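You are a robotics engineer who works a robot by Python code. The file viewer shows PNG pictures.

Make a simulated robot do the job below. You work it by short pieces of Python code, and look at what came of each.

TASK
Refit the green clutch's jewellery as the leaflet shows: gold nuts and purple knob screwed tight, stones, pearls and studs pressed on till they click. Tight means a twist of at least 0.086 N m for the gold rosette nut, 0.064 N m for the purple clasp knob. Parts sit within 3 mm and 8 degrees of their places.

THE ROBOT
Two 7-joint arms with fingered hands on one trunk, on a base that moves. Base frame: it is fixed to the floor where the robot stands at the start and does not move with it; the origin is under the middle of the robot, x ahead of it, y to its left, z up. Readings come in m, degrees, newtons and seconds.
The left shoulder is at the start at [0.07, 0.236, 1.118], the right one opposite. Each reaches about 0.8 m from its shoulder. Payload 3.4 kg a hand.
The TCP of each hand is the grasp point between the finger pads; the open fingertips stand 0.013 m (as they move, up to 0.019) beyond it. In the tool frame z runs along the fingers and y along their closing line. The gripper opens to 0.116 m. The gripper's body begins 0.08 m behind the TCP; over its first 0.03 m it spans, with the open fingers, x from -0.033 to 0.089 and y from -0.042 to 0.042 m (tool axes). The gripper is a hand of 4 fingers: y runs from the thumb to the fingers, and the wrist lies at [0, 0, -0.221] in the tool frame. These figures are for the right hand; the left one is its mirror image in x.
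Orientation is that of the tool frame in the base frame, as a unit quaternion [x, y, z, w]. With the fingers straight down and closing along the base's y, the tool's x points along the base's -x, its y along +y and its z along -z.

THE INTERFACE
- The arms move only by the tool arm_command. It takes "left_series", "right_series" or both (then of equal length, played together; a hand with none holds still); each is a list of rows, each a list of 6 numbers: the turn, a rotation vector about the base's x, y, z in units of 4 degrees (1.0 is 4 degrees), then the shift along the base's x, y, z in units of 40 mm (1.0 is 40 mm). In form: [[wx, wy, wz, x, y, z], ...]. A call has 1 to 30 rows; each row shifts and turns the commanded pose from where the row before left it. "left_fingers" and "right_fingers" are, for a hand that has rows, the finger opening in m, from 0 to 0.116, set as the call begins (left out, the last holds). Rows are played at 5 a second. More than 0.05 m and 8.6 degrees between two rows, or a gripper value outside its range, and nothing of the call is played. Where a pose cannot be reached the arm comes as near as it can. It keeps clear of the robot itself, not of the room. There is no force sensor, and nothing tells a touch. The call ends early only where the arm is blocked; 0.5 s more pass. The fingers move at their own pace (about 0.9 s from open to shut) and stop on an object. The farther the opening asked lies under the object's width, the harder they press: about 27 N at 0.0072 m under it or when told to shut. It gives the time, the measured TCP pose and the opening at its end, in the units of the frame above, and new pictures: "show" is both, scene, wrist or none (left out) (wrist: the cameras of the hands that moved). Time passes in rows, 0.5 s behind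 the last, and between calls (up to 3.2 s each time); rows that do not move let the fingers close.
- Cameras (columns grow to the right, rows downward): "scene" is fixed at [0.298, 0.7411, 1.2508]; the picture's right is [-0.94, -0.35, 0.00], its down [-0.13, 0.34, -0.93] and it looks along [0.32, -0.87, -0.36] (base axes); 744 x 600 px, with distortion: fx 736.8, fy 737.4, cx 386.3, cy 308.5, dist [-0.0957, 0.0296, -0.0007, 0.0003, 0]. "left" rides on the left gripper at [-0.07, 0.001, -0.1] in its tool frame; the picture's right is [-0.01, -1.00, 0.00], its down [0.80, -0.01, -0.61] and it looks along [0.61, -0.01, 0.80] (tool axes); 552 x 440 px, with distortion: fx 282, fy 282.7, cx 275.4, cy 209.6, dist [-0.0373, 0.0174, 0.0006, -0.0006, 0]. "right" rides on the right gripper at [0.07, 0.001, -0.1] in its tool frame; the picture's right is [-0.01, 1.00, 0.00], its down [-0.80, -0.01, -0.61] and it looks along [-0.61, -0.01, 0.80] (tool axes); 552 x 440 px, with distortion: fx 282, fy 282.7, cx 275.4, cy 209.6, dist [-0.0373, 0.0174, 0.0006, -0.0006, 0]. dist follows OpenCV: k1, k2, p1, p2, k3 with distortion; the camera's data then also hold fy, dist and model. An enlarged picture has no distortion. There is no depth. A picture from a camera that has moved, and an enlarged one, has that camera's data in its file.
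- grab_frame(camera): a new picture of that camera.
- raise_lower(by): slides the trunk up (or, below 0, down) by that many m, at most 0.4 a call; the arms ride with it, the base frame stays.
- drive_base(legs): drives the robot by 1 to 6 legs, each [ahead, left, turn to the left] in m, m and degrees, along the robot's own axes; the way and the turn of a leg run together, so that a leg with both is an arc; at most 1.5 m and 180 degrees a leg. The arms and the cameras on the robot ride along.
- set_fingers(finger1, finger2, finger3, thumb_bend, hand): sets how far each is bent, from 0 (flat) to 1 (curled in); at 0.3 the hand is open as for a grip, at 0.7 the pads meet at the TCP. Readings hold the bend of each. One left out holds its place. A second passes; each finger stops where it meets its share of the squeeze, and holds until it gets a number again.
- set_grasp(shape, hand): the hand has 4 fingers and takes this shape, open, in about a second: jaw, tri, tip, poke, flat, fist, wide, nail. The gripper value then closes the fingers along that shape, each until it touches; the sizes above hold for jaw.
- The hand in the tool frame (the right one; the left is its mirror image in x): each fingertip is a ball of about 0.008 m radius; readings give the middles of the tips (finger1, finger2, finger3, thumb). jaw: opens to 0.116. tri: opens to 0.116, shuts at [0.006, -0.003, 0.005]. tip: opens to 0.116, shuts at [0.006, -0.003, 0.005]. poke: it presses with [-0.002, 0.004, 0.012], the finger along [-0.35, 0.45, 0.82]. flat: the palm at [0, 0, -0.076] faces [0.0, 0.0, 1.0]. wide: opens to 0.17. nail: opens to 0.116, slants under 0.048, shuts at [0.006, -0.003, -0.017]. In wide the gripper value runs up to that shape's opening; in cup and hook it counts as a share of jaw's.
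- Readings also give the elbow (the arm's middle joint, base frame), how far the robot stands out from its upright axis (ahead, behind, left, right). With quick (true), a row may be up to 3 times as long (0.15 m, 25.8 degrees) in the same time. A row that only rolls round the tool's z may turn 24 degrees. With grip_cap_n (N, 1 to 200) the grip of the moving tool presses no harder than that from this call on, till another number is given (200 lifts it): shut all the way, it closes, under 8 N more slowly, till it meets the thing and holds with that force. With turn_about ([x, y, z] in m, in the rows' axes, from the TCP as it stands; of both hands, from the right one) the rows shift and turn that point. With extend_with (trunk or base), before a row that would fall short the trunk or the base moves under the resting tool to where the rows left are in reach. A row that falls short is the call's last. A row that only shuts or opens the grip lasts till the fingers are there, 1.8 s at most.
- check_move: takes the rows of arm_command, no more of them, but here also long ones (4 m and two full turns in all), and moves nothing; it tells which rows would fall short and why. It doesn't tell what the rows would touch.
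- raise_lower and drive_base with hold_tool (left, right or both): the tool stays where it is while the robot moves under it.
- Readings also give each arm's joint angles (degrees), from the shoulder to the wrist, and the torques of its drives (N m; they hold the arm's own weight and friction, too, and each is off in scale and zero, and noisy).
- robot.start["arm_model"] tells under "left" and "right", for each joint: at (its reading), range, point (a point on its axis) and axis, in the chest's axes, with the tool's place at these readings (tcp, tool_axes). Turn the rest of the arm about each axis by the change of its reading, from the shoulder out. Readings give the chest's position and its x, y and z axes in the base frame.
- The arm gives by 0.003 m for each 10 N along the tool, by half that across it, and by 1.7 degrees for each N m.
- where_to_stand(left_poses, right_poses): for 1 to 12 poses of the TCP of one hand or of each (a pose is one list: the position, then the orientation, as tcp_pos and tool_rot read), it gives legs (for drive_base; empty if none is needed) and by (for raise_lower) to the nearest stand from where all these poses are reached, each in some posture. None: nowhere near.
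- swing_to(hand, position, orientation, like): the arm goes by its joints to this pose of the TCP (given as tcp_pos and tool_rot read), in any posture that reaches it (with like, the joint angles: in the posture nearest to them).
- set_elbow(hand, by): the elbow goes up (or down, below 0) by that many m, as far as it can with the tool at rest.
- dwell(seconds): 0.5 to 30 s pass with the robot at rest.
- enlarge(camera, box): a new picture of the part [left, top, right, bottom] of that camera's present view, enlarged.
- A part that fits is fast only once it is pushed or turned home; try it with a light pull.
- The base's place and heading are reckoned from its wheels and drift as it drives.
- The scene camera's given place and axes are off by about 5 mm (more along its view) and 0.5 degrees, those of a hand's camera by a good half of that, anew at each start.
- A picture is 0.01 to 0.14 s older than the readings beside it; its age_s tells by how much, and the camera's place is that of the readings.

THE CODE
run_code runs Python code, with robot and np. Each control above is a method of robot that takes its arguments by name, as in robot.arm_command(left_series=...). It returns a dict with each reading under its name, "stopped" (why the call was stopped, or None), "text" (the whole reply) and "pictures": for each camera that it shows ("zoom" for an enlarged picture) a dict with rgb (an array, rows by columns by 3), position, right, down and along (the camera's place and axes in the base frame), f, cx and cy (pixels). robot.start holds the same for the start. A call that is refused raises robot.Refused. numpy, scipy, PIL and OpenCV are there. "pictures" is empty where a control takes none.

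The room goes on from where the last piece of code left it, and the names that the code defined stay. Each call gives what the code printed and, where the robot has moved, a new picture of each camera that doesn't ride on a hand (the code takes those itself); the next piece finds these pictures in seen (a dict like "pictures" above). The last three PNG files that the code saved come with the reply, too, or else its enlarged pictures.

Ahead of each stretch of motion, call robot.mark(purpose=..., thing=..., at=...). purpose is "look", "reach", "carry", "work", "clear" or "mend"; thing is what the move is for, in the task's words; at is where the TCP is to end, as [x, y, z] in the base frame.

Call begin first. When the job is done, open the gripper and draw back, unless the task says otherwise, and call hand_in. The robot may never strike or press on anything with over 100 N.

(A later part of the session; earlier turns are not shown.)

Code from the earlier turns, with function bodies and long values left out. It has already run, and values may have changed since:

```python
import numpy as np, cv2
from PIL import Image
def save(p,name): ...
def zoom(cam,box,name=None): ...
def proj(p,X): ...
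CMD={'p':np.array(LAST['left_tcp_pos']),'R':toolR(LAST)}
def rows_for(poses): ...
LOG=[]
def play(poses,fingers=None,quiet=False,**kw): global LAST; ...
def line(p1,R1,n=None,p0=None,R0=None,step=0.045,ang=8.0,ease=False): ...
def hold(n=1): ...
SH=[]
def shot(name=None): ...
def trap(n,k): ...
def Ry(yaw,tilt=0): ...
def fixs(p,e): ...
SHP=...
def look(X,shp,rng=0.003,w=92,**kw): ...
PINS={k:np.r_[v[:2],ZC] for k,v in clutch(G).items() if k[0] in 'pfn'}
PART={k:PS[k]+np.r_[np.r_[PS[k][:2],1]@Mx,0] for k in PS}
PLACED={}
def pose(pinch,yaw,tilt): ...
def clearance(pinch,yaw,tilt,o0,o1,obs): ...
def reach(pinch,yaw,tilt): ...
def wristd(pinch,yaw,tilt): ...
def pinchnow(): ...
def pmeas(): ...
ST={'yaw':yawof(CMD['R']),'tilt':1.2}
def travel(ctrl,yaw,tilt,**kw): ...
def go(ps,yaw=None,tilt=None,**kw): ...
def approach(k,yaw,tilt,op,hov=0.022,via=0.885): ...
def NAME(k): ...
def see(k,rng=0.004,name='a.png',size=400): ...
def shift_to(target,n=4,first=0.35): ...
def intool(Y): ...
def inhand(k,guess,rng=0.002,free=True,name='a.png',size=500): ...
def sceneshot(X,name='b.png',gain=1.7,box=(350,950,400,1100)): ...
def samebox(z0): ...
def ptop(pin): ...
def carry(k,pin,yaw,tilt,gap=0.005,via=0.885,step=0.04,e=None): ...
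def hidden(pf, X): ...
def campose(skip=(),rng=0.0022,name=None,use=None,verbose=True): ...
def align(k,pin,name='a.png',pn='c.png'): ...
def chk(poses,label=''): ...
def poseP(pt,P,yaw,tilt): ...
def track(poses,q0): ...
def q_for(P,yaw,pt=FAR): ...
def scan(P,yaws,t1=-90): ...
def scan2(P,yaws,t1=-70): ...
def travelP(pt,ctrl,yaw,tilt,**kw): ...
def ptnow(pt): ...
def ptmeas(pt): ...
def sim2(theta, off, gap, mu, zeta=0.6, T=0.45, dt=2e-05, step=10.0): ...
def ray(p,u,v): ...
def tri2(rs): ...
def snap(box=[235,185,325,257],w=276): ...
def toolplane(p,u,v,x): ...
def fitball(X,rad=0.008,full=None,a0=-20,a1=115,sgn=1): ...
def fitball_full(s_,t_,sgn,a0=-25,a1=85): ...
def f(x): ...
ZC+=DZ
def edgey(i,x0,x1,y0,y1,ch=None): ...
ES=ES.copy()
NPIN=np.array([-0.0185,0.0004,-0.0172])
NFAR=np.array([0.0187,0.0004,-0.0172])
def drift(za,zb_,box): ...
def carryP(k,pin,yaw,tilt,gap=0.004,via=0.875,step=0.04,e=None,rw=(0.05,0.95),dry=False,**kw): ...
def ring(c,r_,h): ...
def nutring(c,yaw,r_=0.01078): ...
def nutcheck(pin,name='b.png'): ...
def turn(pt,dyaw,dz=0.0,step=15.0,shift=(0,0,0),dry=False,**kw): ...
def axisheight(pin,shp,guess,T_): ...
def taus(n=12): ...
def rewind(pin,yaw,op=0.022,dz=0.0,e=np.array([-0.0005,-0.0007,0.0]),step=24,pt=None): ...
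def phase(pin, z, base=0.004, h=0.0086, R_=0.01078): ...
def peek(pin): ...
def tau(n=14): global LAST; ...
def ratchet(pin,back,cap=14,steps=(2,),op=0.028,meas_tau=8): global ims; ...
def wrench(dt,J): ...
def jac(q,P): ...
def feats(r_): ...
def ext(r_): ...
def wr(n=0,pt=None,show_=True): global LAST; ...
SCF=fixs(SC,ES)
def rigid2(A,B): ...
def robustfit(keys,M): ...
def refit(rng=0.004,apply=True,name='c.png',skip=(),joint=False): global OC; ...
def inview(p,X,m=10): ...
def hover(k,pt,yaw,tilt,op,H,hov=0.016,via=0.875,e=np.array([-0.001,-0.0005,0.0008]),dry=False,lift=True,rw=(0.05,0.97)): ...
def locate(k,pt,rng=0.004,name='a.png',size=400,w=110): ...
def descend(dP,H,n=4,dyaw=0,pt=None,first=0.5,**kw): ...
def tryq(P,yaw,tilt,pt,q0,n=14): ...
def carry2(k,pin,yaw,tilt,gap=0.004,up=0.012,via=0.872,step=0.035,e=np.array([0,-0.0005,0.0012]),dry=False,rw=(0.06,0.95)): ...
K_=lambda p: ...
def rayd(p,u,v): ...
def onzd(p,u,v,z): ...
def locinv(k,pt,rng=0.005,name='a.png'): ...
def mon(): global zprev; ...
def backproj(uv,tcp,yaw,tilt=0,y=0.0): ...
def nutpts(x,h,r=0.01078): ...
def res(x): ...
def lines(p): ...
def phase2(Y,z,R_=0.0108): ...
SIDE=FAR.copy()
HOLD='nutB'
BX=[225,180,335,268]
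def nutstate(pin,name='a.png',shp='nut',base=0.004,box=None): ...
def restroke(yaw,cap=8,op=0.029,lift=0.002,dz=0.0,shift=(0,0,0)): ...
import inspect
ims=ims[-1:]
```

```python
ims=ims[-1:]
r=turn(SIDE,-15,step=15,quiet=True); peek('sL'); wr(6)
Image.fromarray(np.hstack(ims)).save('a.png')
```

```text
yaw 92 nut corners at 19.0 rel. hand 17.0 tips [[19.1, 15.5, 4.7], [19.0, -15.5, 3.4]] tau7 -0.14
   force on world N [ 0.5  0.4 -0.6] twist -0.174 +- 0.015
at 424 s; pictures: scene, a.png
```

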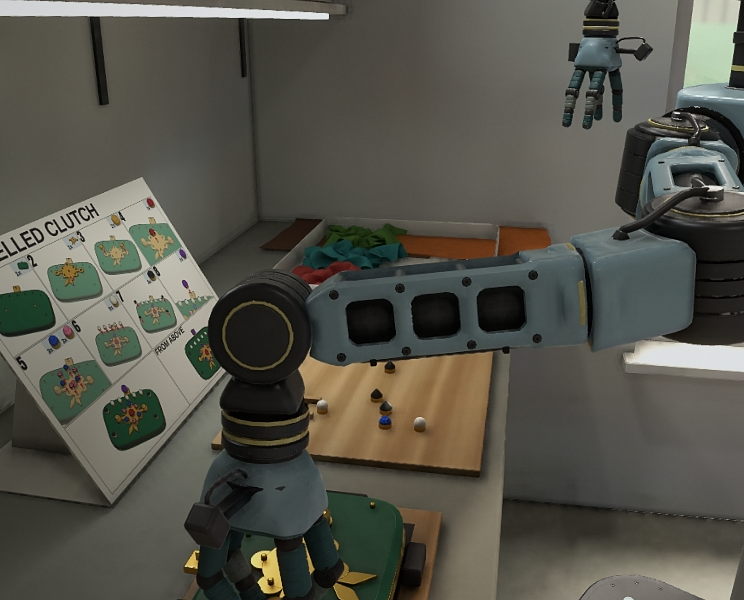

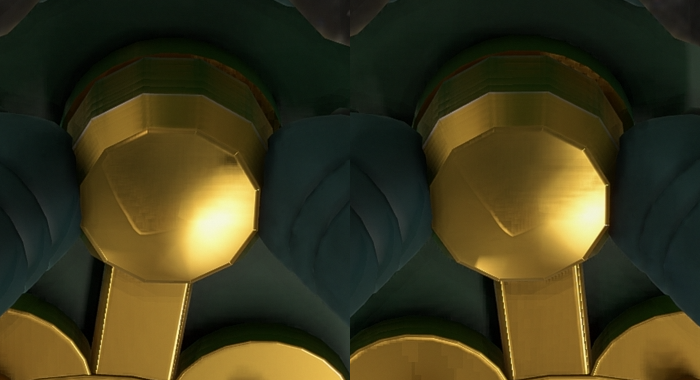

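```python
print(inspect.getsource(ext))
rows=[]
for i in range(1,len(LOG)):
    r=LOG[i][1]; rp=LOG[i-1][1]
    if 'left_joint angles' not in r: continue
    dq=r['left_joint angles'][6]-rp['left_joint angles'][6]
    rows.append((r['time'],round(dq,1),r['left_joint torques'][6],round(ext(r)[6],3),r.get('left_opening',r.get('left_gripper_opening'))))
print(list(LOG[-1][1].keys()))
for x in rows: print(x)
```

```text
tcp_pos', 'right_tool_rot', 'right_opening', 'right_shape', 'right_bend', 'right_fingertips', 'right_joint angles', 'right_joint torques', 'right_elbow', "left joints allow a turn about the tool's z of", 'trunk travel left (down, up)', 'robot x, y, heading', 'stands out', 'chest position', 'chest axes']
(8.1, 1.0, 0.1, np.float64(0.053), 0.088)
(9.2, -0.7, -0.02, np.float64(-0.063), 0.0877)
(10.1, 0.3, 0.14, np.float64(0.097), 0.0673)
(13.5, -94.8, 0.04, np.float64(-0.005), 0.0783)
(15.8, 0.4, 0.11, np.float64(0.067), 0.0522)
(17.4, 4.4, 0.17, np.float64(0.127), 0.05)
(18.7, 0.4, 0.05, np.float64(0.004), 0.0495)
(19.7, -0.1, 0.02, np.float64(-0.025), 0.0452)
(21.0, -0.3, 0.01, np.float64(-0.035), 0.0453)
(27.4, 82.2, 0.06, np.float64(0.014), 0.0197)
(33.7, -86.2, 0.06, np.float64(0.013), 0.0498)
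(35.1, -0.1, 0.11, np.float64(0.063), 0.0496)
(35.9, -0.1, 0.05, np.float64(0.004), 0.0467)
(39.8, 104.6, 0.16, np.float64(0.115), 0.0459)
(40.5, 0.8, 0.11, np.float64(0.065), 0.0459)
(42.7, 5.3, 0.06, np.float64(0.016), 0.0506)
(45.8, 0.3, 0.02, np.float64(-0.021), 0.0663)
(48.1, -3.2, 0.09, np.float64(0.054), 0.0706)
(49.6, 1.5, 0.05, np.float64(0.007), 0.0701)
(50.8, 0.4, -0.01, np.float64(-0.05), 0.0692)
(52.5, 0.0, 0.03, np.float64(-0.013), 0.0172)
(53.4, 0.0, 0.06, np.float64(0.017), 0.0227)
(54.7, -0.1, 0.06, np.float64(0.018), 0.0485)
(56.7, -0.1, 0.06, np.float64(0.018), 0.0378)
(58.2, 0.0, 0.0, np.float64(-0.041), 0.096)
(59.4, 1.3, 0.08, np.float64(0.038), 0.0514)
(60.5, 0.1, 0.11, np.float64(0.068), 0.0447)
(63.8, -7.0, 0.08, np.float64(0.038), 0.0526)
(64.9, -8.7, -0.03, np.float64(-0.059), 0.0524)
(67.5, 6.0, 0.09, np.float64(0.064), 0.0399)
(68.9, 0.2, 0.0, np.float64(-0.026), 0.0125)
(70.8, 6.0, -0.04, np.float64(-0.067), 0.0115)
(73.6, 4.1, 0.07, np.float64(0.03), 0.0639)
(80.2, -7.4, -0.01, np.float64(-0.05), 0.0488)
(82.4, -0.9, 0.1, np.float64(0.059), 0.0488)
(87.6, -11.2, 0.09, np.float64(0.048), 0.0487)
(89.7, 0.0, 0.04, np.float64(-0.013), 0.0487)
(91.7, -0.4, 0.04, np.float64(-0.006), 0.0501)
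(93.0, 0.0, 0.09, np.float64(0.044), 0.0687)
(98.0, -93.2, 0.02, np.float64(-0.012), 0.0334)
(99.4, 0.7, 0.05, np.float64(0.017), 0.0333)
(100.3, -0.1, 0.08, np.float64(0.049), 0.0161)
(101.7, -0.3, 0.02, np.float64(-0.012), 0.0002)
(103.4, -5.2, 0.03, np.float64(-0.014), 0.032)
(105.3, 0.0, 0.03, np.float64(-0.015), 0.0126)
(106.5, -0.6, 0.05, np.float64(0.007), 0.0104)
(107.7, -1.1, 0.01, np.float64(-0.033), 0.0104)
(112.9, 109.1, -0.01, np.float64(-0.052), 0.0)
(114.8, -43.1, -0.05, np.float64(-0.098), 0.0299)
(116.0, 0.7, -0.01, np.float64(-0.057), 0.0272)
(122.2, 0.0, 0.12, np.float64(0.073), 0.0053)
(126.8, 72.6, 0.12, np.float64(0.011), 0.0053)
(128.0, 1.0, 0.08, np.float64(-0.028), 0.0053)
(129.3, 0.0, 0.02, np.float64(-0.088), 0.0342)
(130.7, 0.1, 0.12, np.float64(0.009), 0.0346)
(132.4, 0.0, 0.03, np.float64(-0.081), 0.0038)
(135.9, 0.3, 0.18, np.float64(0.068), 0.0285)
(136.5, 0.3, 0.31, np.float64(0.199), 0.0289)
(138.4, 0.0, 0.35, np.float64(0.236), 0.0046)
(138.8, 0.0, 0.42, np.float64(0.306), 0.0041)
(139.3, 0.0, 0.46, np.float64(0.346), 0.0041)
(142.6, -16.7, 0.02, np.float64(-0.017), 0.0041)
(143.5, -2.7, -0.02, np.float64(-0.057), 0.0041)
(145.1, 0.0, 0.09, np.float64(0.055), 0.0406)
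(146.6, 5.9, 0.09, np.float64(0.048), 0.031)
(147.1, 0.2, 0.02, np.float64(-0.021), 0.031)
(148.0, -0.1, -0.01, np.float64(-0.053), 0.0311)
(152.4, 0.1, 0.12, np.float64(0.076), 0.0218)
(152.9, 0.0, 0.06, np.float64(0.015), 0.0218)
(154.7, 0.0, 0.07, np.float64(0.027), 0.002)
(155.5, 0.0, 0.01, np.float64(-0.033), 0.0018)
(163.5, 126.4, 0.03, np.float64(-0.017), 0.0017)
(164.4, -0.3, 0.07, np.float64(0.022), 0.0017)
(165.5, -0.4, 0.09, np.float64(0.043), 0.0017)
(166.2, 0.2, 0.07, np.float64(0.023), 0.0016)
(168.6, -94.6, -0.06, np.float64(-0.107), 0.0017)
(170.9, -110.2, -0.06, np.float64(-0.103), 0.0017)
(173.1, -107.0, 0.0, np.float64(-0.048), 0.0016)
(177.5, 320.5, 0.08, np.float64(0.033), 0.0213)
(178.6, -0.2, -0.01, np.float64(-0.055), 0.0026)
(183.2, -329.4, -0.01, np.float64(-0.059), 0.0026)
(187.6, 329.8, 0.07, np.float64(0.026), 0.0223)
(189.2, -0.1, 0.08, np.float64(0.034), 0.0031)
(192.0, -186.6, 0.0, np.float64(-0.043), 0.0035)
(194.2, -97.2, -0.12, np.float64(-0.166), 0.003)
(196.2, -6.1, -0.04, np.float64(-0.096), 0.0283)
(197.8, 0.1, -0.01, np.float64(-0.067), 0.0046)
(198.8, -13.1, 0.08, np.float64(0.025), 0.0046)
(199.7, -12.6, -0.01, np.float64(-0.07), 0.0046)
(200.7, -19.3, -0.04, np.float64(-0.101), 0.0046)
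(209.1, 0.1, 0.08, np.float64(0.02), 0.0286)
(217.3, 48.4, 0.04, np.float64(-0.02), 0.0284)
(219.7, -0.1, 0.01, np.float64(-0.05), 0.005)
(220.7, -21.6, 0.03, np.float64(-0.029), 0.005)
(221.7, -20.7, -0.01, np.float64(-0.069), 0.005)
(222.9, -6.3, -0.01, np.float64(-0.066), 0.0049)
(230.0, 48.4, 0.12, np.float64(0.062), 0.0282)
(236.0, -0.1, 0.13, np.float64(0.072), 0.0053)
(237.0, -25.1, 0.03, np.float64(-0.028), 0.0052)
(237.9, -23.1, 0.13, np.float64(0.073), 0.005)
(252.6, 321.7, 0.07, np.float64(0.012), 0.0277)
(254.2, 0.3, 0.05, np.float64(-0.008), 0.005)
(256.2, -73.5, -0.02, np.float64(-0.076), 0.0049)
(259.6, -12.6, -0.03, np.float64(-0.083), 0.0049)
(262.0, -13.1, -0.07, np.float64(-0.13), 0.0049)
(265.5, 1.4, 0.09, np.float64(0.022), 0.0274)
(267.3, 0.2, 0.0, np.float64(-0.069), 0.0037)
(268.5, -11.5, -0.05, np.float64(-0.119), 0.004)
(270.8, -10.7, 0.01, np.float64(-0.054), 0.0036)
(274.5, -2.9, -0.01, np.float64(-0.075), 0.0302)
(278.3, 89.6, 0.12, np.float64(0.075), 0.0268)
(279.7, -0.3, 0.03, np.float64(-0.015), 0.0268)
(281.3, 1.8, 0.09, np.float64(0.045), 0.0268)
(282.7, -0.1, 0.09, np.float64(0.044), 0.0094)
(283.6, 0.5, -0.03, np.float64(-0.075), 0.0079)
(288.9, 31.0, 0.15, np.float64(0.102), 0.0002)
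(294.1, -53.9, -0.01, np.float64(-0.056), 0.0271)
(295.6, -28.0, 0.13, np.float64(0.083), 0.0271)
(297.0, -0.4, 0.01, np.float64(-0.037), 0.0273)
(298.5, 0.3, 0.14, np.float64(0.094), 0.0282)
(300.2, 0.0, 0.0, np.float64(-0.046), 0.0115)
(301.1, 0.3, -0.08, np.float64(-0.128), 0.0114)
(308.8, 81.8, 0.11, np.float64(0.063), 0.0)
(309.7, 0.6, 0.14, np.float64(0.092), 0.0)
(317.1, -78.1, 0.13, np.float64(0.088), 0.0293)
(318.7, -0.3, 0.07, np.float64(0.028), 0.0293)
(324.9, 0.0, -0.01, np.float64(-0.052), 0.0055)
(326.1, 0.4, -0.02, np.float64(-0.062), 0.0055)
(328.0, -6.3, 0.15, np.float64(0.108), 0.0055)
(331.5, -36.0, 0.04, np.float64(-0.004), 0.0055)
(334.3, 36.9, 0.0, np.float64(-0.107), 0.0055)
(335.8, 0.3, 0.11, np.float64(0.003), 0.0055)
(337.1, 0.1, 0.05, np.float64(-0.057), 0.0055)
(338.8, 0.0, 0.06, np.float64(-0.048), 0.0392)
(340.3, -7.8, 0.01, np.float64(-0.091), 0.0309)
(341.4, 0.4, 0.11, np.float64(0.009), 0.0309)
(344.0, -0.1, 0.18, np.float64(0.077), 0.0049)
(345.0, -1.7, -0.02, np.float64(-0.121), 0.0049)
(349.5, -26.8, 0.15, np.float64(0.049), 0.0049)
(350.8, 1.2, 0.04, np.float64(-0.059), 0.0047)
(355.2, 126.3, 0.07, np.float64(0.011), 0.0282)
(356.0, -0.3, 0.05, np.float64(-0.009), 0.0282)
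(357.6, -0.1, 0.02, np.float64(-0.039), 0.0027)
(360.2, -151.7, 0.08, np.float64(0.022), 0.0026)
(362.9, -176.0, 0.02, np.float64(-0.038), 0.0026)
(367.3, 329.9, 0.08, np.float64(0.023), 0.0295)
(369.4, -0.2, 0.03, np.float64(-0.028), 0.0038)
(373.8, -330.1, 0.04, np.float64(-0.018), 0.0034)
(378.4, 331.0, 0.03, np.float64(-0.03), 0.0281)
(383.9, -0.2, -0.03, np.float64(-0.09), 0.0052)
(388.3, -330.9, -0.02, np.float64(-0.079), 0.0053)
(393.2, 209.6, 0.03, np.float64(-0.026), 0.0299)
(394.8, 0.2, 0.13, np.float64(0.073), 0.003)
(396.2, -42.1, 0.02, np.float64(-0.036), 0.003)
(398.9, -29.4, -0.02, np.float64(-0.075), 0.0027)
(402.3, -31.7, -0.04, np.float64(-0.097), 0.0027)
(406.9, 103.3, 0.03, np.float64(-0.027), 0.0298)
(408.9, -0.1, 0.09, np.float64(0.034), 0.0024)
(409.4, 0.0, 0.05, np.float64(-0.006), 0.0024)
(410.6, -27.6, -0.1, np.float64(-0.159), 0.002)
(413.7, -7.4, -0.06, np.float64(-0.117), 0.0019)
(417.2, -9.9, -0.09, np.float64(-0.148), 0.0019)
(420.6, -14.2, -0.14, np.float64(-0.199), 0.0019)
at 424 s; pictures: none, as the robot has not moved
```

```python
robot.mark(purpose='clear',thing=NAME(HOLD),at=[float(x) for x in CMD['p']+[0,0,0.025]])
PLACED['nutB']=(PINS['sL']+[0,0,0.004],'sL'); HOLD=None
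p0=ptnow(SIDE); end=PINS['sR']+[0,0,0.004+0.0065+0.006]
ctrl=[p0+[0,0,0.012],p0+[0,0,0.05],(p0+end)/2+[0,0,0.035],end+[0,0,0.05],end]
ps=hold(2)+[poseP(SIDE,p0+[0,0,0.012],ST['yaw'],-10)]+travelP(SIDE,ctrl,-30,-10,k=2,rot_window=(0.1,0.85))
print(len(ps),[round((p+R@SIDE)[2]-ZC,3) for p,R in ps])
robot.mark(purpose='reach',thing='gold rosette nut',at=[float(x) for x in ps[-1][0]])
r=go(ps,-30,-10,fingers=0.031)
shot('c.png'); T_,n=campose(skip=['sR','clasp']); dP=T_(ptmeas(SIDE))-PINS['sR']-[0,0,0.004]; print('pinch - seat',np.round(dP*1e3,1))
z=zoom('left',BX,'a.png')
```

```text
25 [np.float64(0.009), np.float64(0.009), np.float64(0.021), np.float64(0.024), np.float64(0.029), np.float64(0.036), np.float64(0.041), np.float64(0.044), np.float64(0.047), np.float64(0.049), np.float64(0.05), np.float64(0.051), np.float64(0.052), np.float64(0.052), np.float64(0.052), np.float64(0.051), np.float64(0.05), np.float64(0.049), np.float64(0.047), np.float64(0.043), np.float64(0.038), np.float64(0.032), np.float64(0.024), np.float64(0.019), np.float64(0.016)]
t 429.8 tcp [0.5565, 0.2369, 0.8597] err mm [-1.7  1.   3.2] rot err [-0.01 -0.09  0.56] yaw -29.4 open 0.0325 stop None
   q [95.0, 127.3, -97.6, 104.8, -88.3, 78.8, -124.3] tau [-1.43, -1.14, 5.69, 0.32, 0.03, -0.12, 0.09] elb z 1.0955 chest z 1.1114
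cam corr mm [ 0.87 -0.93 -0.98] mrad [ 0.2 -1.1  1.3] pins {'p1': 0.09, 'p5': 0.15, 'fL': 0.04, 'fR': 0.09, 'r180': 0.19, 'r240': 0.19}
pinch - seat [-2.6 -0.7 14.3]
at 430 s; pictures: scene, c.png, a.png
```

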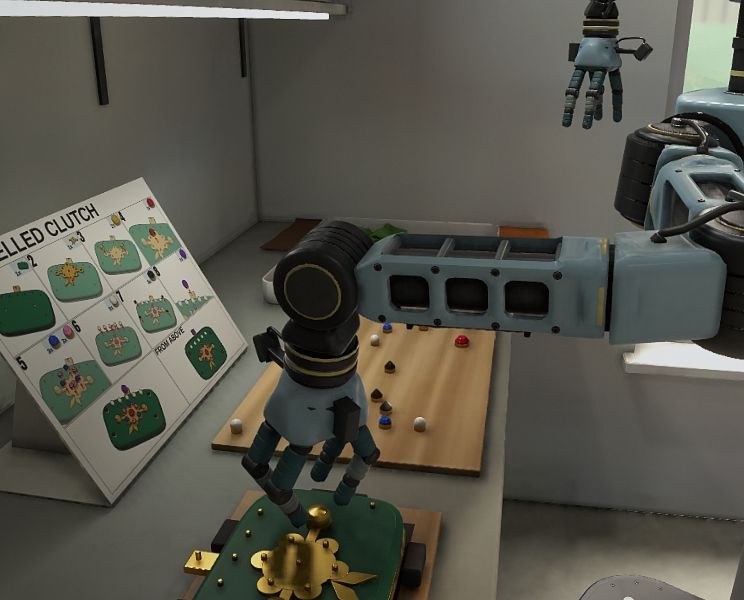

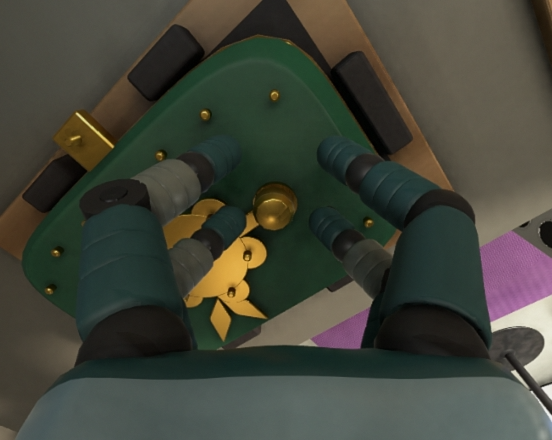

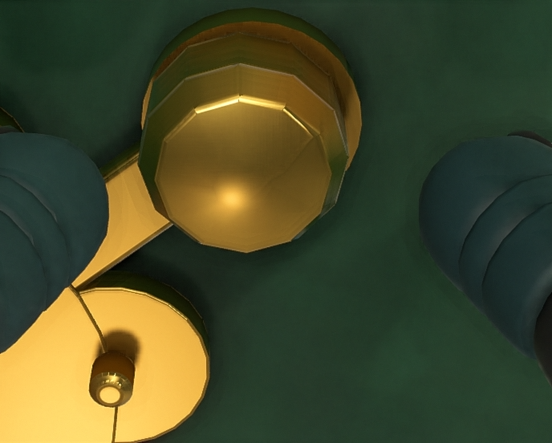

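```python
HOLD=None
r=descend(dP,0.0066,n=3,dyaw=-4,pt=SIDE)
shot(); T_,n=campose(skip=['sR','clasp']); Y,sc,z=look(PINS['sR']+[0,0,0.004],SHP['nut'],rng=0.003,w=110); dP=T_(ptmeas(SIDE))-PINS['sR']-[0,0,0.004]; print('pinch - seat',np.round(dP*1e3,1),'pinch-nut',np.round((ptmeas(SIDE)-Y)*1e3,1),sc)
ims=[]; peek('sR'); z=zoom('left',BX,'a.png')
```

```text
t 430.7 tcp [0.559, 0.2368, 0.8529] err mm [-1.2  1.2  4.1] rot err [-0.09  0.08  0.61] yaw -33.4 open 0.0323 stop None
   q [94.9, 126.4, -98.8, 103.6, -87.7, 78.1, -128.7] tau [-1.03, -1.44, 5.95, -0.34, 0.05, -0.17, -0.02] elb z 1.0915 chest z 1.1114
cam corr mm [ 0.72 -0.76 -0.66] mrad [-0.1 -0.8  0.1] pins {'p1': 0.07, 'p5': 0.14, 'fL': 0.06, 'fR': 0.09, 'r180': 0.18, 'r240': 0.09}
pinch - seat [-0.5 -0.   7.4] pinch-nut [-0.8 -0.3  8.1] 0.4945579875510122
   yaw -34 nut corners at 3.0 rel. hand 7.0 tips [[18.6, 22.9, 4.2], [19.3, -23.3, 4.7]] tau7 -0.02
at 431 s; pictures: scene, a.png
```

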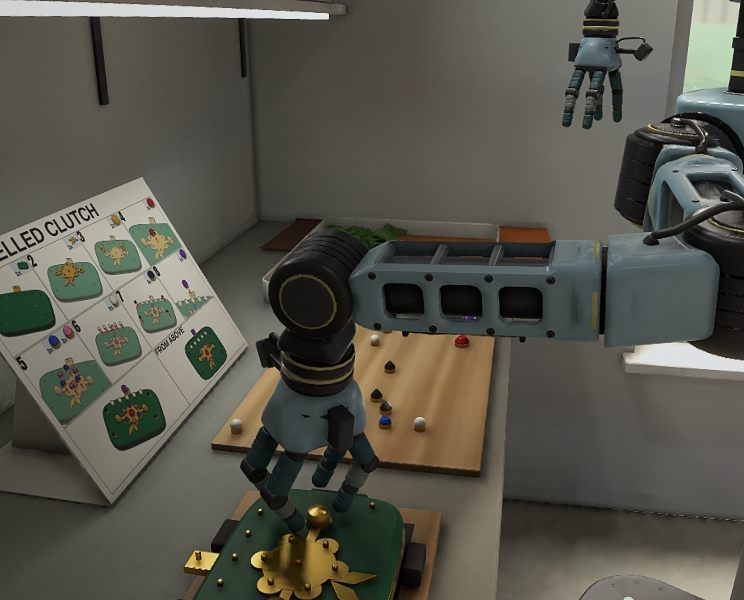

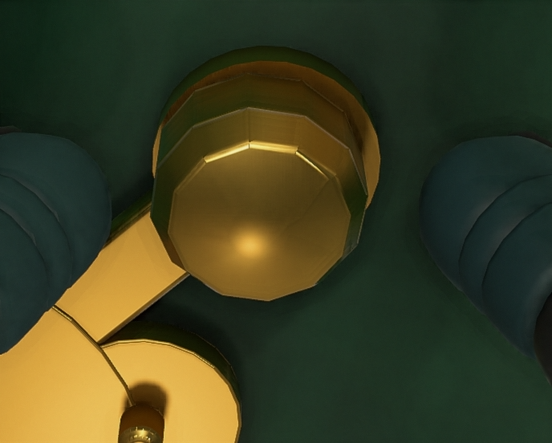

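```python
robot.mark(purpose='work',thing='gold rosette nut',at=[float(x) for x in CMD['p']])
ps=line(CMD['p']+[0.0007,0.0001,-0.0012],CMD['R'],n=1)
r=play(ps+[ps[-1]]*4,fingers=0.0,grip_cap_n=18); ims=[]; peek('sR')
r=turn(SIDE,-10,step=15,quiet=True); peek('sR'); wr(6)
Image.fromarray(np.hstack(ims)).save('a.png')
```

```text
t 432.2 tcp [0.5595, 0.2359, 0.8504] err mm [-1.4  0.2  2.8] rot err [-0.09  0.08  0.61] yaw -33.4 open 0.0053 stop None
   q [94.8, 126.2, -99.1, 103.4, -87.7, 77.7, -128.6] tau [-1.09, -1.01, 5.76, -0.4, 0.1, -0.1, 0.05] elb z 1.0935 chest z 1.1114
   yaw -34 nut corners at 4.0 rel. hand 8.0 tips [[19.2, 18.7, 4.3], [18.8, -19.2, 5.2]] tau7 0.05
   yaw -44 nut corners at 1.5 rel. hand 15.5 tips [[19.2, 16.3, 4.0], [19.2, -15.7, 4.0]] tau7 -0.13
   force on world N [-0.3  0.8  0.9] twist -0.137 +- 0.015
at 436 s; pictures: scene, a.png
```

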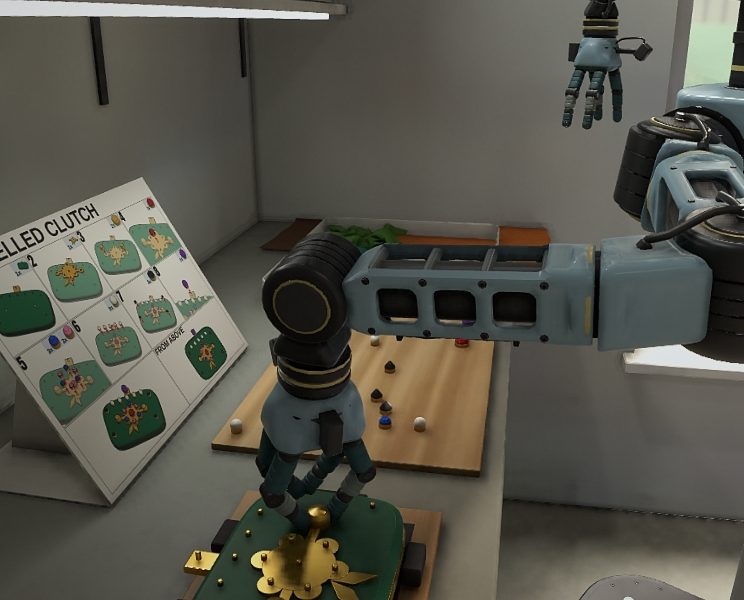

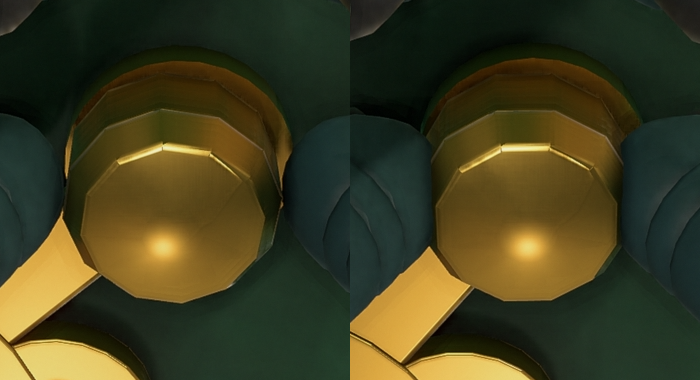

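```python
ims=ims[-1:]
r=turn(SIDE,-5,step=15,quiet=True); peek('sR'); wr(6)
Image.fromarray(np.hstack(ims)).save('a.png')
```

```text
yaw -49 nut corners at 3.5 rel. hand 22.5 tips [[19.2, 16.3, 4.0], [19.2, -15.7, 4.0]] tau7 -0.2
   force on world N [0.2 0.3 0.3] twist -0.202 +- 0.015
at 440 s; pictures: scene, a.png
```

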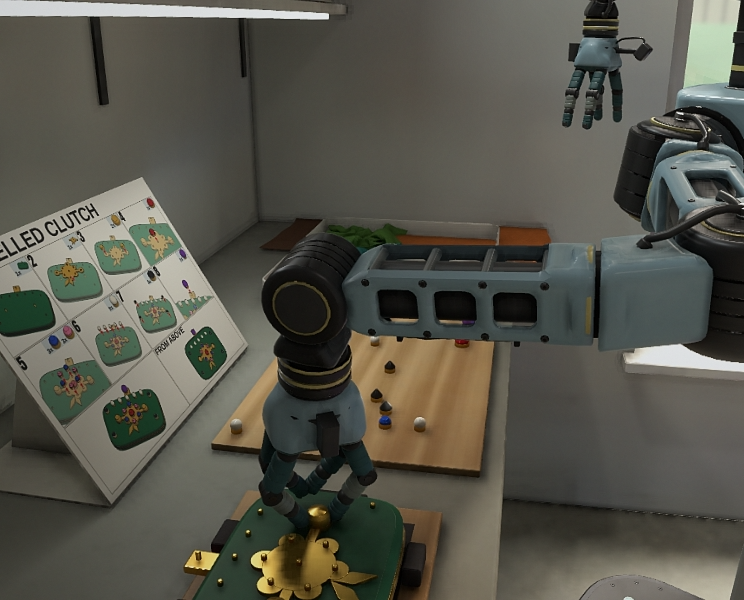

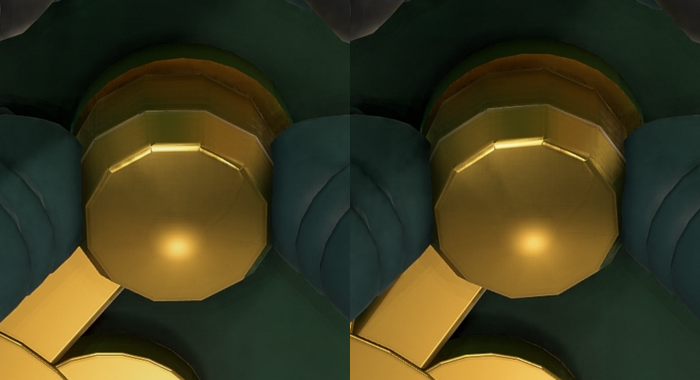

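```python
for k in SHP: print(k,SHP[k])
print({k:np.round(v,4).tolist() for k,v in PART.items()})
print({k:np.round(v,4).tolist() for k,v in PINS.items()})
ims=[]
for k in ['red','blue3','pearl5','stud3']:
    u,v=proj(SCF,PART[k]+[0,0,0.007]); z=fixs(zoom('scene',[u-20,v-16,u+20,v+16]),ES); ims.append(cv2.resize(np.clip(z['rgb']*1.4,0,255).astype('uint8'),(372,300)))
Image.fromarray(np.hstack(ims)).save('a.png')
p=robot.grab_frame(camera='right')['pictures']['right']; save(p,'b.png')
```

```text
pin [('full', 0.00135, 0.005, 1), ('full', 0.0025, 0.0039, 1), ('front', 0.0025, 0, 0.7), ('side', 0.0025, 0, 0.0039)]
stud [('full', 0.0015, 0.0122, 1.5), ('full', 0.0025, 0.0112, 0.7), ('side', 0.0025, 0.005, 0.0112)]
cstud [('full', 0.0015, 0.008, 1.5), ('full', 0.0025, 0.007, 0.7), ('side', 0.0025, 0.001, 0.007)]
nut [('front', 0.010437, 0, 1), ('side', 0.010437, 0, 0.0086), ('full', 0.010437, 0.0086, 1), ('full', 0.008673, 0.0127, 1)]
stone [('front', 0.008, 0, 1), ('front', 0.008, 0.006, 1), ('side', 0.008, 0, 0.006), ('full', 0.0039, 0.0121, 1), ('back', 0.0075, 0.008, 0.5)]
red [('front', 0.0115, 0, 1), ('front', 0.0115, 0.006, 1), ('side', 0.0115, 0, 0.006), ('full', 0.0056, 0.014, 1), ('back', 0.011, 0.008, 0.5)]
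pearl [('front', 0.007, 0, 1), ('front', 0.007, 0.006, 0.7), ('side', 0.007, 0, 0.006), ('ball', 0.0074, 0.009)]
spike [('front', 0.008, 0, 1), ('front', 0.008, 0.006, 1), ('side', 0.008, 0, 0.0075), ('full', 0.001, 0.0158, 1)]
knob [('front', 0.0077, 0, 1), ('ball', 0.01125, 0.0126)]
inv [('full', 0.0106, 0.0135, 1), ('full', 0.003, 0.0122, 0.6), ('side', 0.0106, 0.005, 0.0135), ('front', 0.0106, 0.005, 0.6)]
{'nutB': [0.6212, 0.1337, 0.7798], 'pink1': [0.7657, -0.2339, 0.7898], 'pink2': [0.7065, -0.1829, 0.7898], 'pink3': [0.6225, -0.3171, 0.7898], 'blue1': [0.6747, -0.287, 0.7898], 'blue2': [0.7575, -0.1316, 0.7898], 'blue3': [0.5724, -0.0065, 0.7898], 'pearl1': [0.6748, -0.2319, 0.7898], 'pearl2': [0.7195, -0.0572, 0.7898], 'pearl3': [0.6606, -0.0108, 0.7898], 'pearl4': [0.738, 0.0721, 0.7898], 'pearl5': [0.5301, -0.0153, 0.7898], 'stud1': [0.6208, -0.1535, 0.7898], 'stud2': [0.6075, -0.0663, 0.7898], 'stud3': [0.5845, -0.0393, 0.7898], 'stud4': [0.6609, 0.058, 0.7898], 'red': [0.548, -0.2792, 0.7898], 'purple': [0.5567, -0.3511, 0.7898], 'nutA': [0.6525, 0.1068, 0.7782]}
{'p1': [0.5784, 0.3773, 0.8318], 'p2': [0.5839, 0.3457, 0.8318], 'p3': [0.5894, 0.3141, 0.8318], 'p4': [0.5948, 0.2825, 0.8318], 'p5': [0.6003, 0.2509, 0.8318], 'fL': [0.5593, 0.4055, 0.8318], 'fR': [0.5917, 0.2179, 0.8318], 'nL': [0.4743, 0.3911, 0.8318], 'nR': [0.5068, 0.203, 0.8318], 'sL': [0.5228, 0.3637, 0.8318], 'sR': [0.5432, 0.245, 0.8318], 'clasp': [0.623, 0.3199, 0.8257], 'r0': [0.5638, 0.3085, 0.8358], 'r60': [0.5441, 0.3325, 0.8358], 'r120': [0.5134, 0.3275, 0.8358], 'r180': [0.5026, 0.2983, 0.8358], 'r240': [0.5223, 0.2744, 0.8358], 'r300': [0.553, 0.2794, 0.8358], 'rc': [0.5331, 0.3034, 0.8358]}
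at 440 s; pictures: a.png, b.png
```

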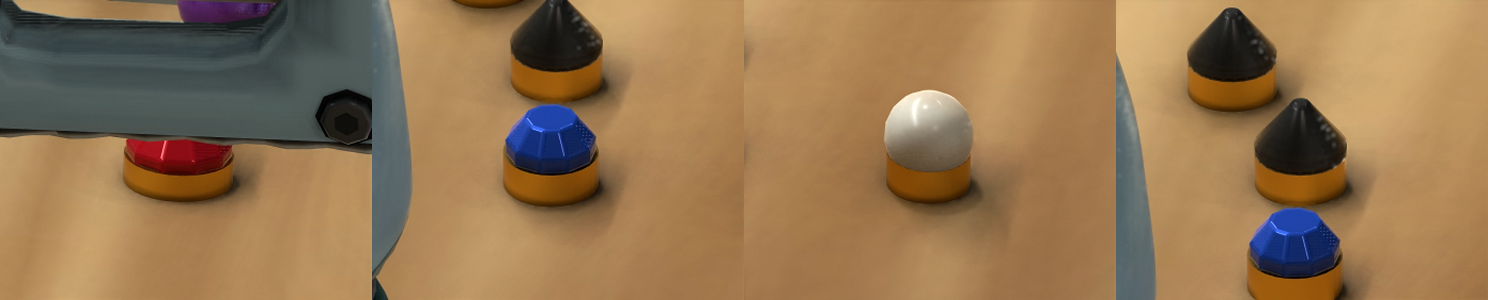

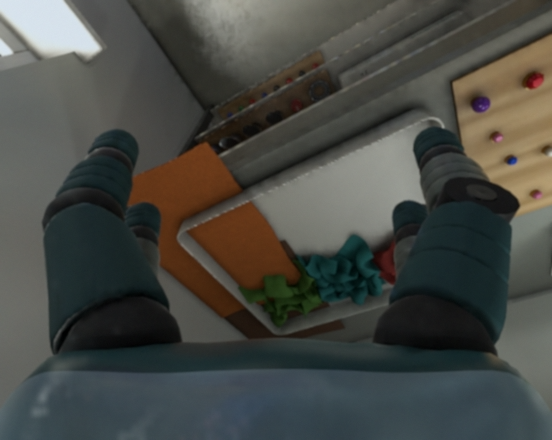

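```python
for c,r in LOG:
    if 150<r['time']<167: print(r['time'],r['left_shape'],r['left_opening'],np.round(np.array(r['left_fingertips'])*1e3,1).tolist())
print(NFAR,NPIN)
p0=CMD['p'].copy(); robot.mark(purpose='clear',thing='gold rosette nut',at=[float(x) for x in p0+[0,0,0.035]])
ps=hold(3)+[(p0+[0,0,0.035*a],CMD['R']) for a in trap(3,1)]
r=go(ps,fingers=0.031)
PLACED['nutA']=(PINS['sR']+[0,0,0.004],'sR')
LAST=robot.set_grasp(shape='nail',hand='left'); print(LAST['left_fingertips'])
NAILP=NFAR+[0,0,0.0096]
ps=hover('red',NAILP,20,-8,0.034,0.0058,hov=0.02,via=0.885,dry=True,lift=False); print(len(ps),[np.round(p+R@NAILP,3).tolist() for p,R in ps]); print(robot.check_move(left_series=rows_for(ps))['text'])
```

```text
152.4 nail 0.0218 [[-18.9, 18.3, -16.8], [19.3, 18.9, -16.5], [19.2, -19.2, -16.7], [-19.1, -19.3, -17.5]]
152.9 nail 0.0218 [[-18.9, 18.3, -16.8], [19.3, 18.9, -16.5], [19.2, -19.2, -16.7], [-19.1, -19.3, -17.5]]
154.7 nail 0.002 [[-18.6, 6.5, -18.3], [18.0, 13.1, -18.1], [18.9, -14.3, -16.9], [-19.2, -6.1, -17.7]]
155.5 nail 0.0018 [[-18.6, 6.5, -18.3], [18.0, 13.1, -18.1], [18.9, -14.3, -16.9], [-19.2, -6.1, -17.7]]
163.5 nail 0.0017 [[-18.6, 6.5, -18.3], [18.0, 13.1, -18.1], [18.9, -14.3, -16.9], [-19.2, -6.1, -17.7]]
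164.4 nail 0.0017 [[-18.6, 6.5, -18.3], [18.0, 13.1, -18.1], [18.9, -14.3, -16.9], [-19.2, -6.1, -17.7]]
165.5 nail 0.0017 [[-18.6, 6.5, -18.3], [18.0, 13.1, -18.1], [18.9, -14.3, -16.9], [-19.2, -6.1, -17.7]]
166.2 nail 0.0016 [[-18.6, 6.5, -18.3], [18.8, 12.4, -18.6], [18.7, -13.0, -19.7], [-19.2, -6.1, -17.7]]
[ 0.0187  0.0004 -0.0172] [-0.0185  0.0004 -0.0172]
t 442.5 tcp [0.5564, 0.2322, 0.884] err mm [-1.3 -0.1  1.4] rot err [-0.13 -0.26  0.41] yaw -48.6 open 0.0309 stop None
   q [96.7, 126.1, -94.3, 102.7, -85.4, 85.7, -144.0] tau [-0.59, -1.05, 6.05, 0.03, 0.09, 0.01, 0.09] elb z 1.0942 chest z 1.1137
[[-0.0185, 0.0642, 0.0047], [0.019, 0.0635, 0.0053], [0.0187, -0.064, 0.0054], [-0.019, -0.0662, 0.0054]]
14 [[0.548, 0.233, 0.886], [0.552, 0.203, 0.885], [0.558, 0.158, 0.883], [0.562, 0.112, 0.881], [0.565, 0.067, 0.879], [0.566, 0.022, 0.877], [0.566, -0.024, 0.874], [0.566, -0.069, 0.871], [0.564, -0.114, 0.868], [0.561, -0.16, 0.863], [0.558, -0.204, 0.856], [0.553, -0.248, 0.844], [0.55, -0.273, 0.829], [0.549, -0.279, 0.815]]
every row is in reach
left fingertips at the last pose, as now bent (base frame): [[0.562, -0.205, 0.81], [0.527, -0.218, 0.805], [0.572, -0.338, 0.804], [0.608, -0.327, 0.81]]
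at 443 s; pictures: scene
```

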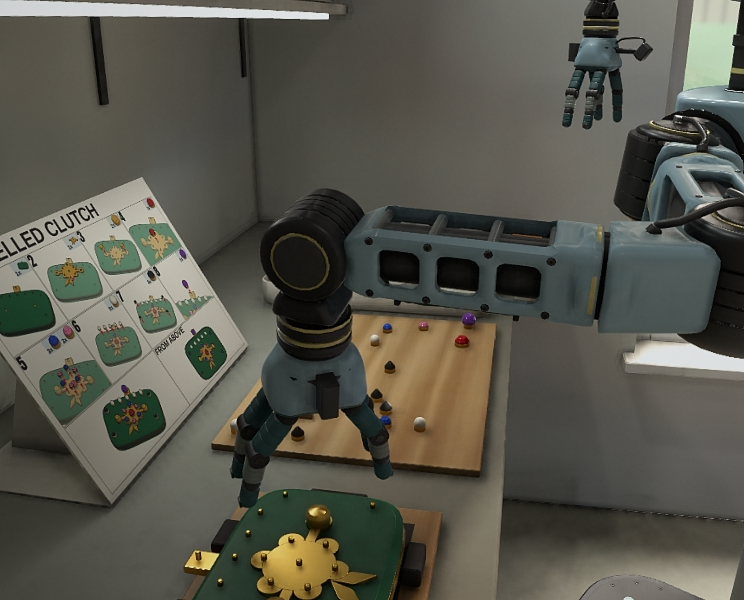

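```python
r=hover('red',NAILP,20,-8,0.028,0.0058,hov=0.018,via=0.885,lift=False); print(r['left_fingertips'])
Y,z,dP=locate('red',NAILP,rng=0.005); save(SH[-1]['full'],'c.png')
```

```text
t 446.8 tcp [0.5661, -0.2726, 0.8115] err mm [-1.4 -0.2  3.6] rot err [ 0.56 -0.06  0.24] yaw 20.2 open 0.0283 stop None
   q [85.9, 40.2, -101.1, 118.9, -106.8, 83.9, 29.1] tau [8.59, -0.25, 5.82, 0.39, -0.02, 0.15, 0.08] elb z 1.0927 chest z 1.1134
[[-0.0188, 0.0223, -0.0169], [0.0192, 0.0211, -0.0171], [0.0197, -0.0219, -0.0183], [-0.0192, -0.0225, -0.0188]]
red moved mm [ 0.5 -0.6  0. ] score 0.57 pinch-part [-2.5 -0.2 26.5] reading dz 0.1 size dz -0.1
at 447 s; pictures: scene, a.png, c.png
```

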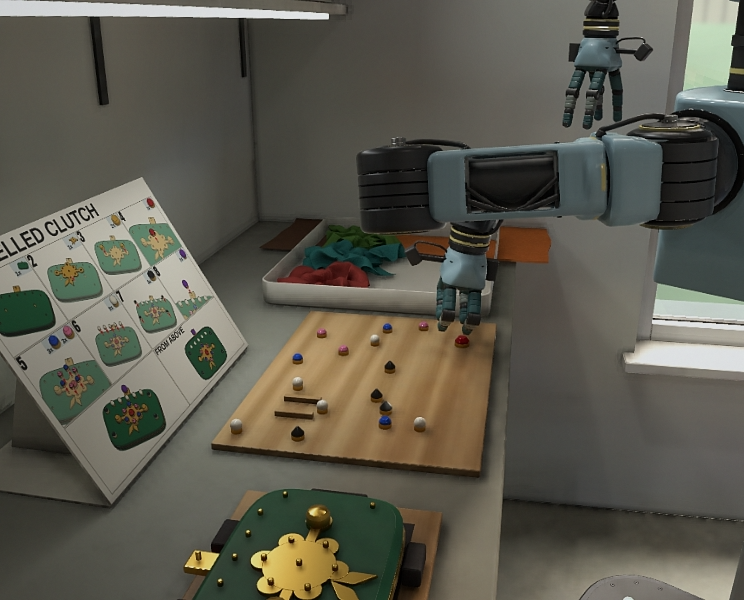

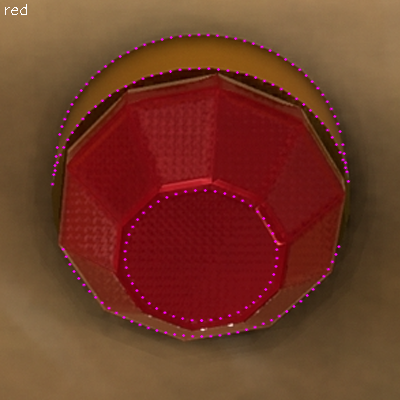

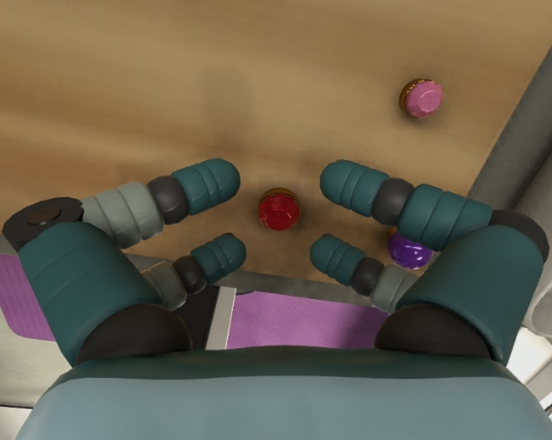

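```python
PART['red']=Y
r=descend(dP,0.0060,n=4,pt=NAILP)
Y,z,dP=locate('red',NAILP,rng=0.003)
BN=[206,170,346,282]; z=zoom('left',BN,'c.png')
u,v=proj(SCF,PART['red']+[0,0,0.012]); z=zoom('scene',[u-50,v-40,u+50,v+40],'b.png')
```

```text
t 448.7 tcp [0.5669, -0.2711, 0.7902] err mm [-3.1  1.1  2.9] rot err [ 0.24 -0.23  0.22] yaw 20.2 open 0.0283 stop None
   q [83.6, 40.2, -102.7, 117.4, -109.8, 81.5, 28.7] tau [8.87, 0.34, 5.41, 0.67, -0.11, 0.16, 0.1] elb z 1.0814 chest z 1.1134
red moved mm [0.2 0.  0. ] score 0.55 pinch-part [0.1 1.6 4. ] reading dz 1.3 size dz -0.2
at 449 s; pictures: scene, a.png, c.png, b.png
```

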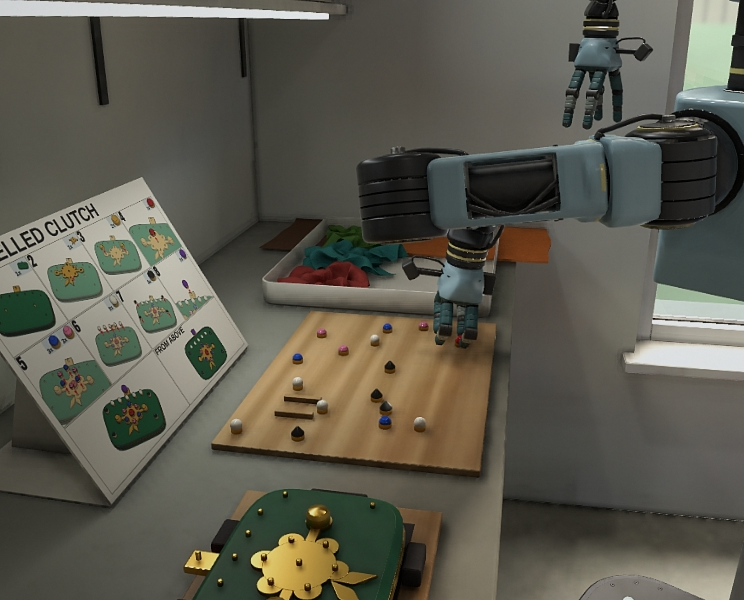

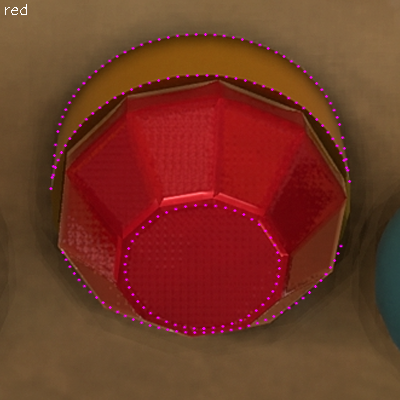

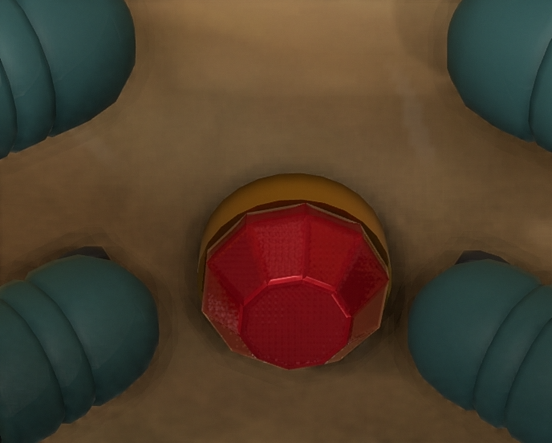

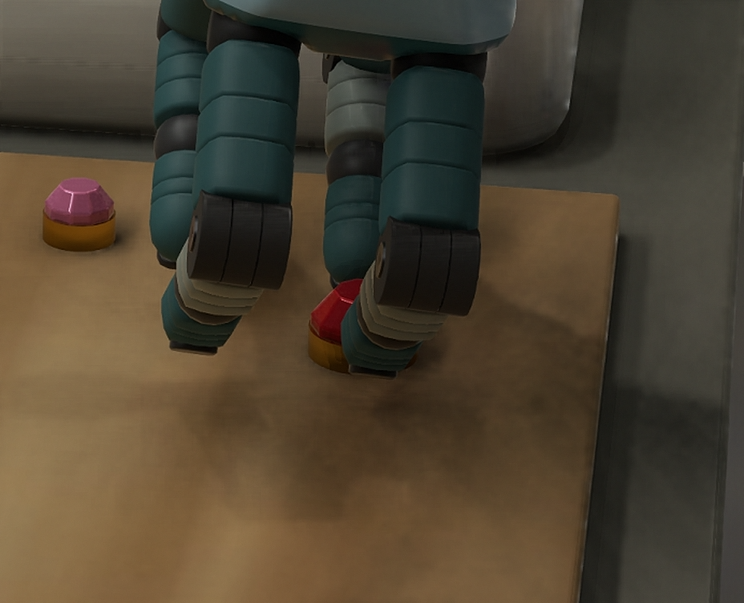

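```python
PART['red']=Y
ps=line(CMD['p']+[-0.0001,-0.0015,0.0017],CMD['R'],n=1)
r=play(ps+[ps[-1]]*4,fingers=0.0,grip_cap_n=5); print(r['left_fingertips'])
Y,z,dP=locate('red',NAILP,rng=0.003); z=zoom('left',BN,'c.png'); wr(0,NAILP)
```

```text
t 450.2 tcp [0.5691, -0.2722, 0.791] err mm [-0.8  1.5  2. ] rot err [ 0.22 -0.11  0.22] yaw 20.2 open 0.0033 stop None
   q [83.8, 39.9, -102.5, 117.3, -109.4, 81.7, 28.7] tau [9.29, -0.03, 5.41, 0.81, 0.02, 0.09, 0.04] elb z 1.0825 chest z 1.1134
[[-0.0193, 0.0062, -0.0173], [0.0192, 0.0126, -0.0172], [0.018, -0.0138, -0.0177], [-0.0199, -0.0071, -0.0181]]
red moved mm [-0.   0.4  0. ] score 0.51 pinch-part [0.2 0.6 6.2] reading dz -0.1 size dz 0.3
   force on world N [-0.3 -0.1  1.2] twist -0.014 +- 0.04
at 450 s; pictures: scene, a.png, c.png
```

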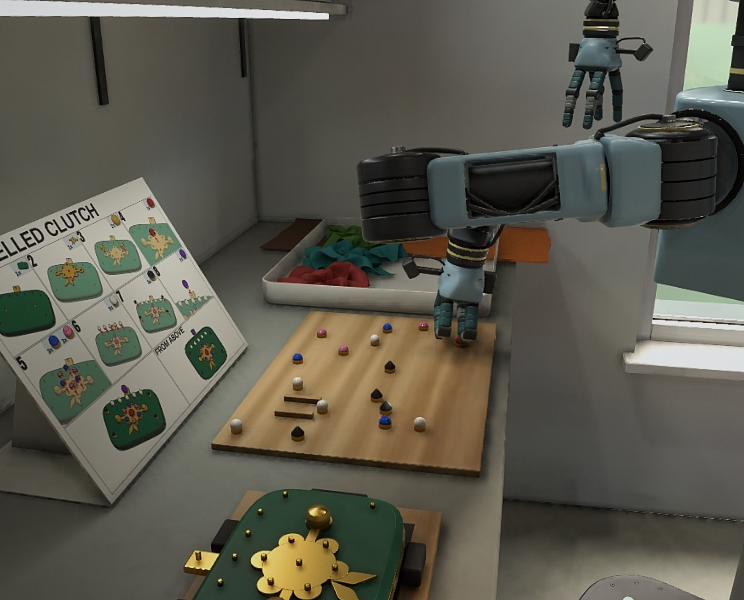

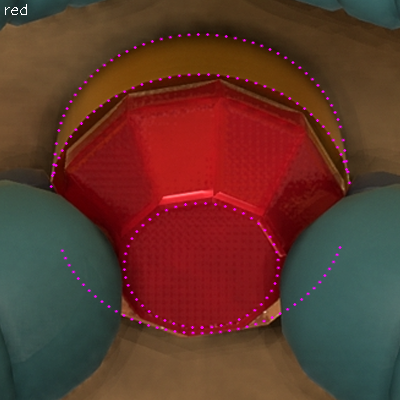

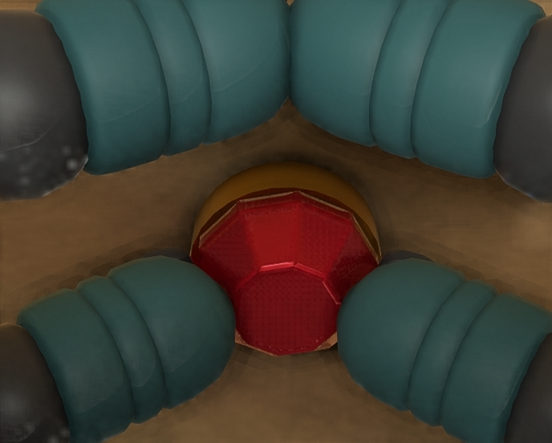

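```python
INH=intool(Y); print(np.round(INH*1e3,2)); HOLD='red'; BF=BN
ims=[];zprev=None; mon()
robot.mark(purpose='carry',thing='red stone',at=[float(x) for x in ptop('rc')-Ry(40,-8)@INH])
p0=CMD['p'].copy(); r=play([(p0+[0,0,0.012*a],CMD['R']) for a in (0.35,1)]); mon()
Image.fromarray(np.hstack(ims)).save('a.png')
u,v=proj(SCF,PART['red']+[0,0,0.012]); z=zoom('scene',[u-50,v-40,u+50,v+40],'b.png')
```

```text
[19.94 -0.07 -1.53]
   t 450.2 drift None [  6.2 -17.3  12.6 -17.2 -13.8 -17.7  -7.1 -18.1]
t 451.1 tcp [0.5683, -0.2708, 0.8029] err mm [-1.6  2.9  1.9] rot err [ 0.14 -0.25  0.1 ] yaw 20.1 open 0.0018 stop None
   q [84.8, 40.4, -101.5, 118.2, -108.1, 82.8, 28.7] tau [9.65, 0.13, 5.82, 0.34, 0.0, 0.32, -0.01] elb z 1.0878 chest z 1.1134
   t 451.1 drift (np.float64(-2.9), np.float64(-3.88), 0.461) [  6.2 -17.3  13.9 -16.4 -12.6 -17.7  -6.  -18. ]
at 451 s; pictures: scene, a.png, b.png
```

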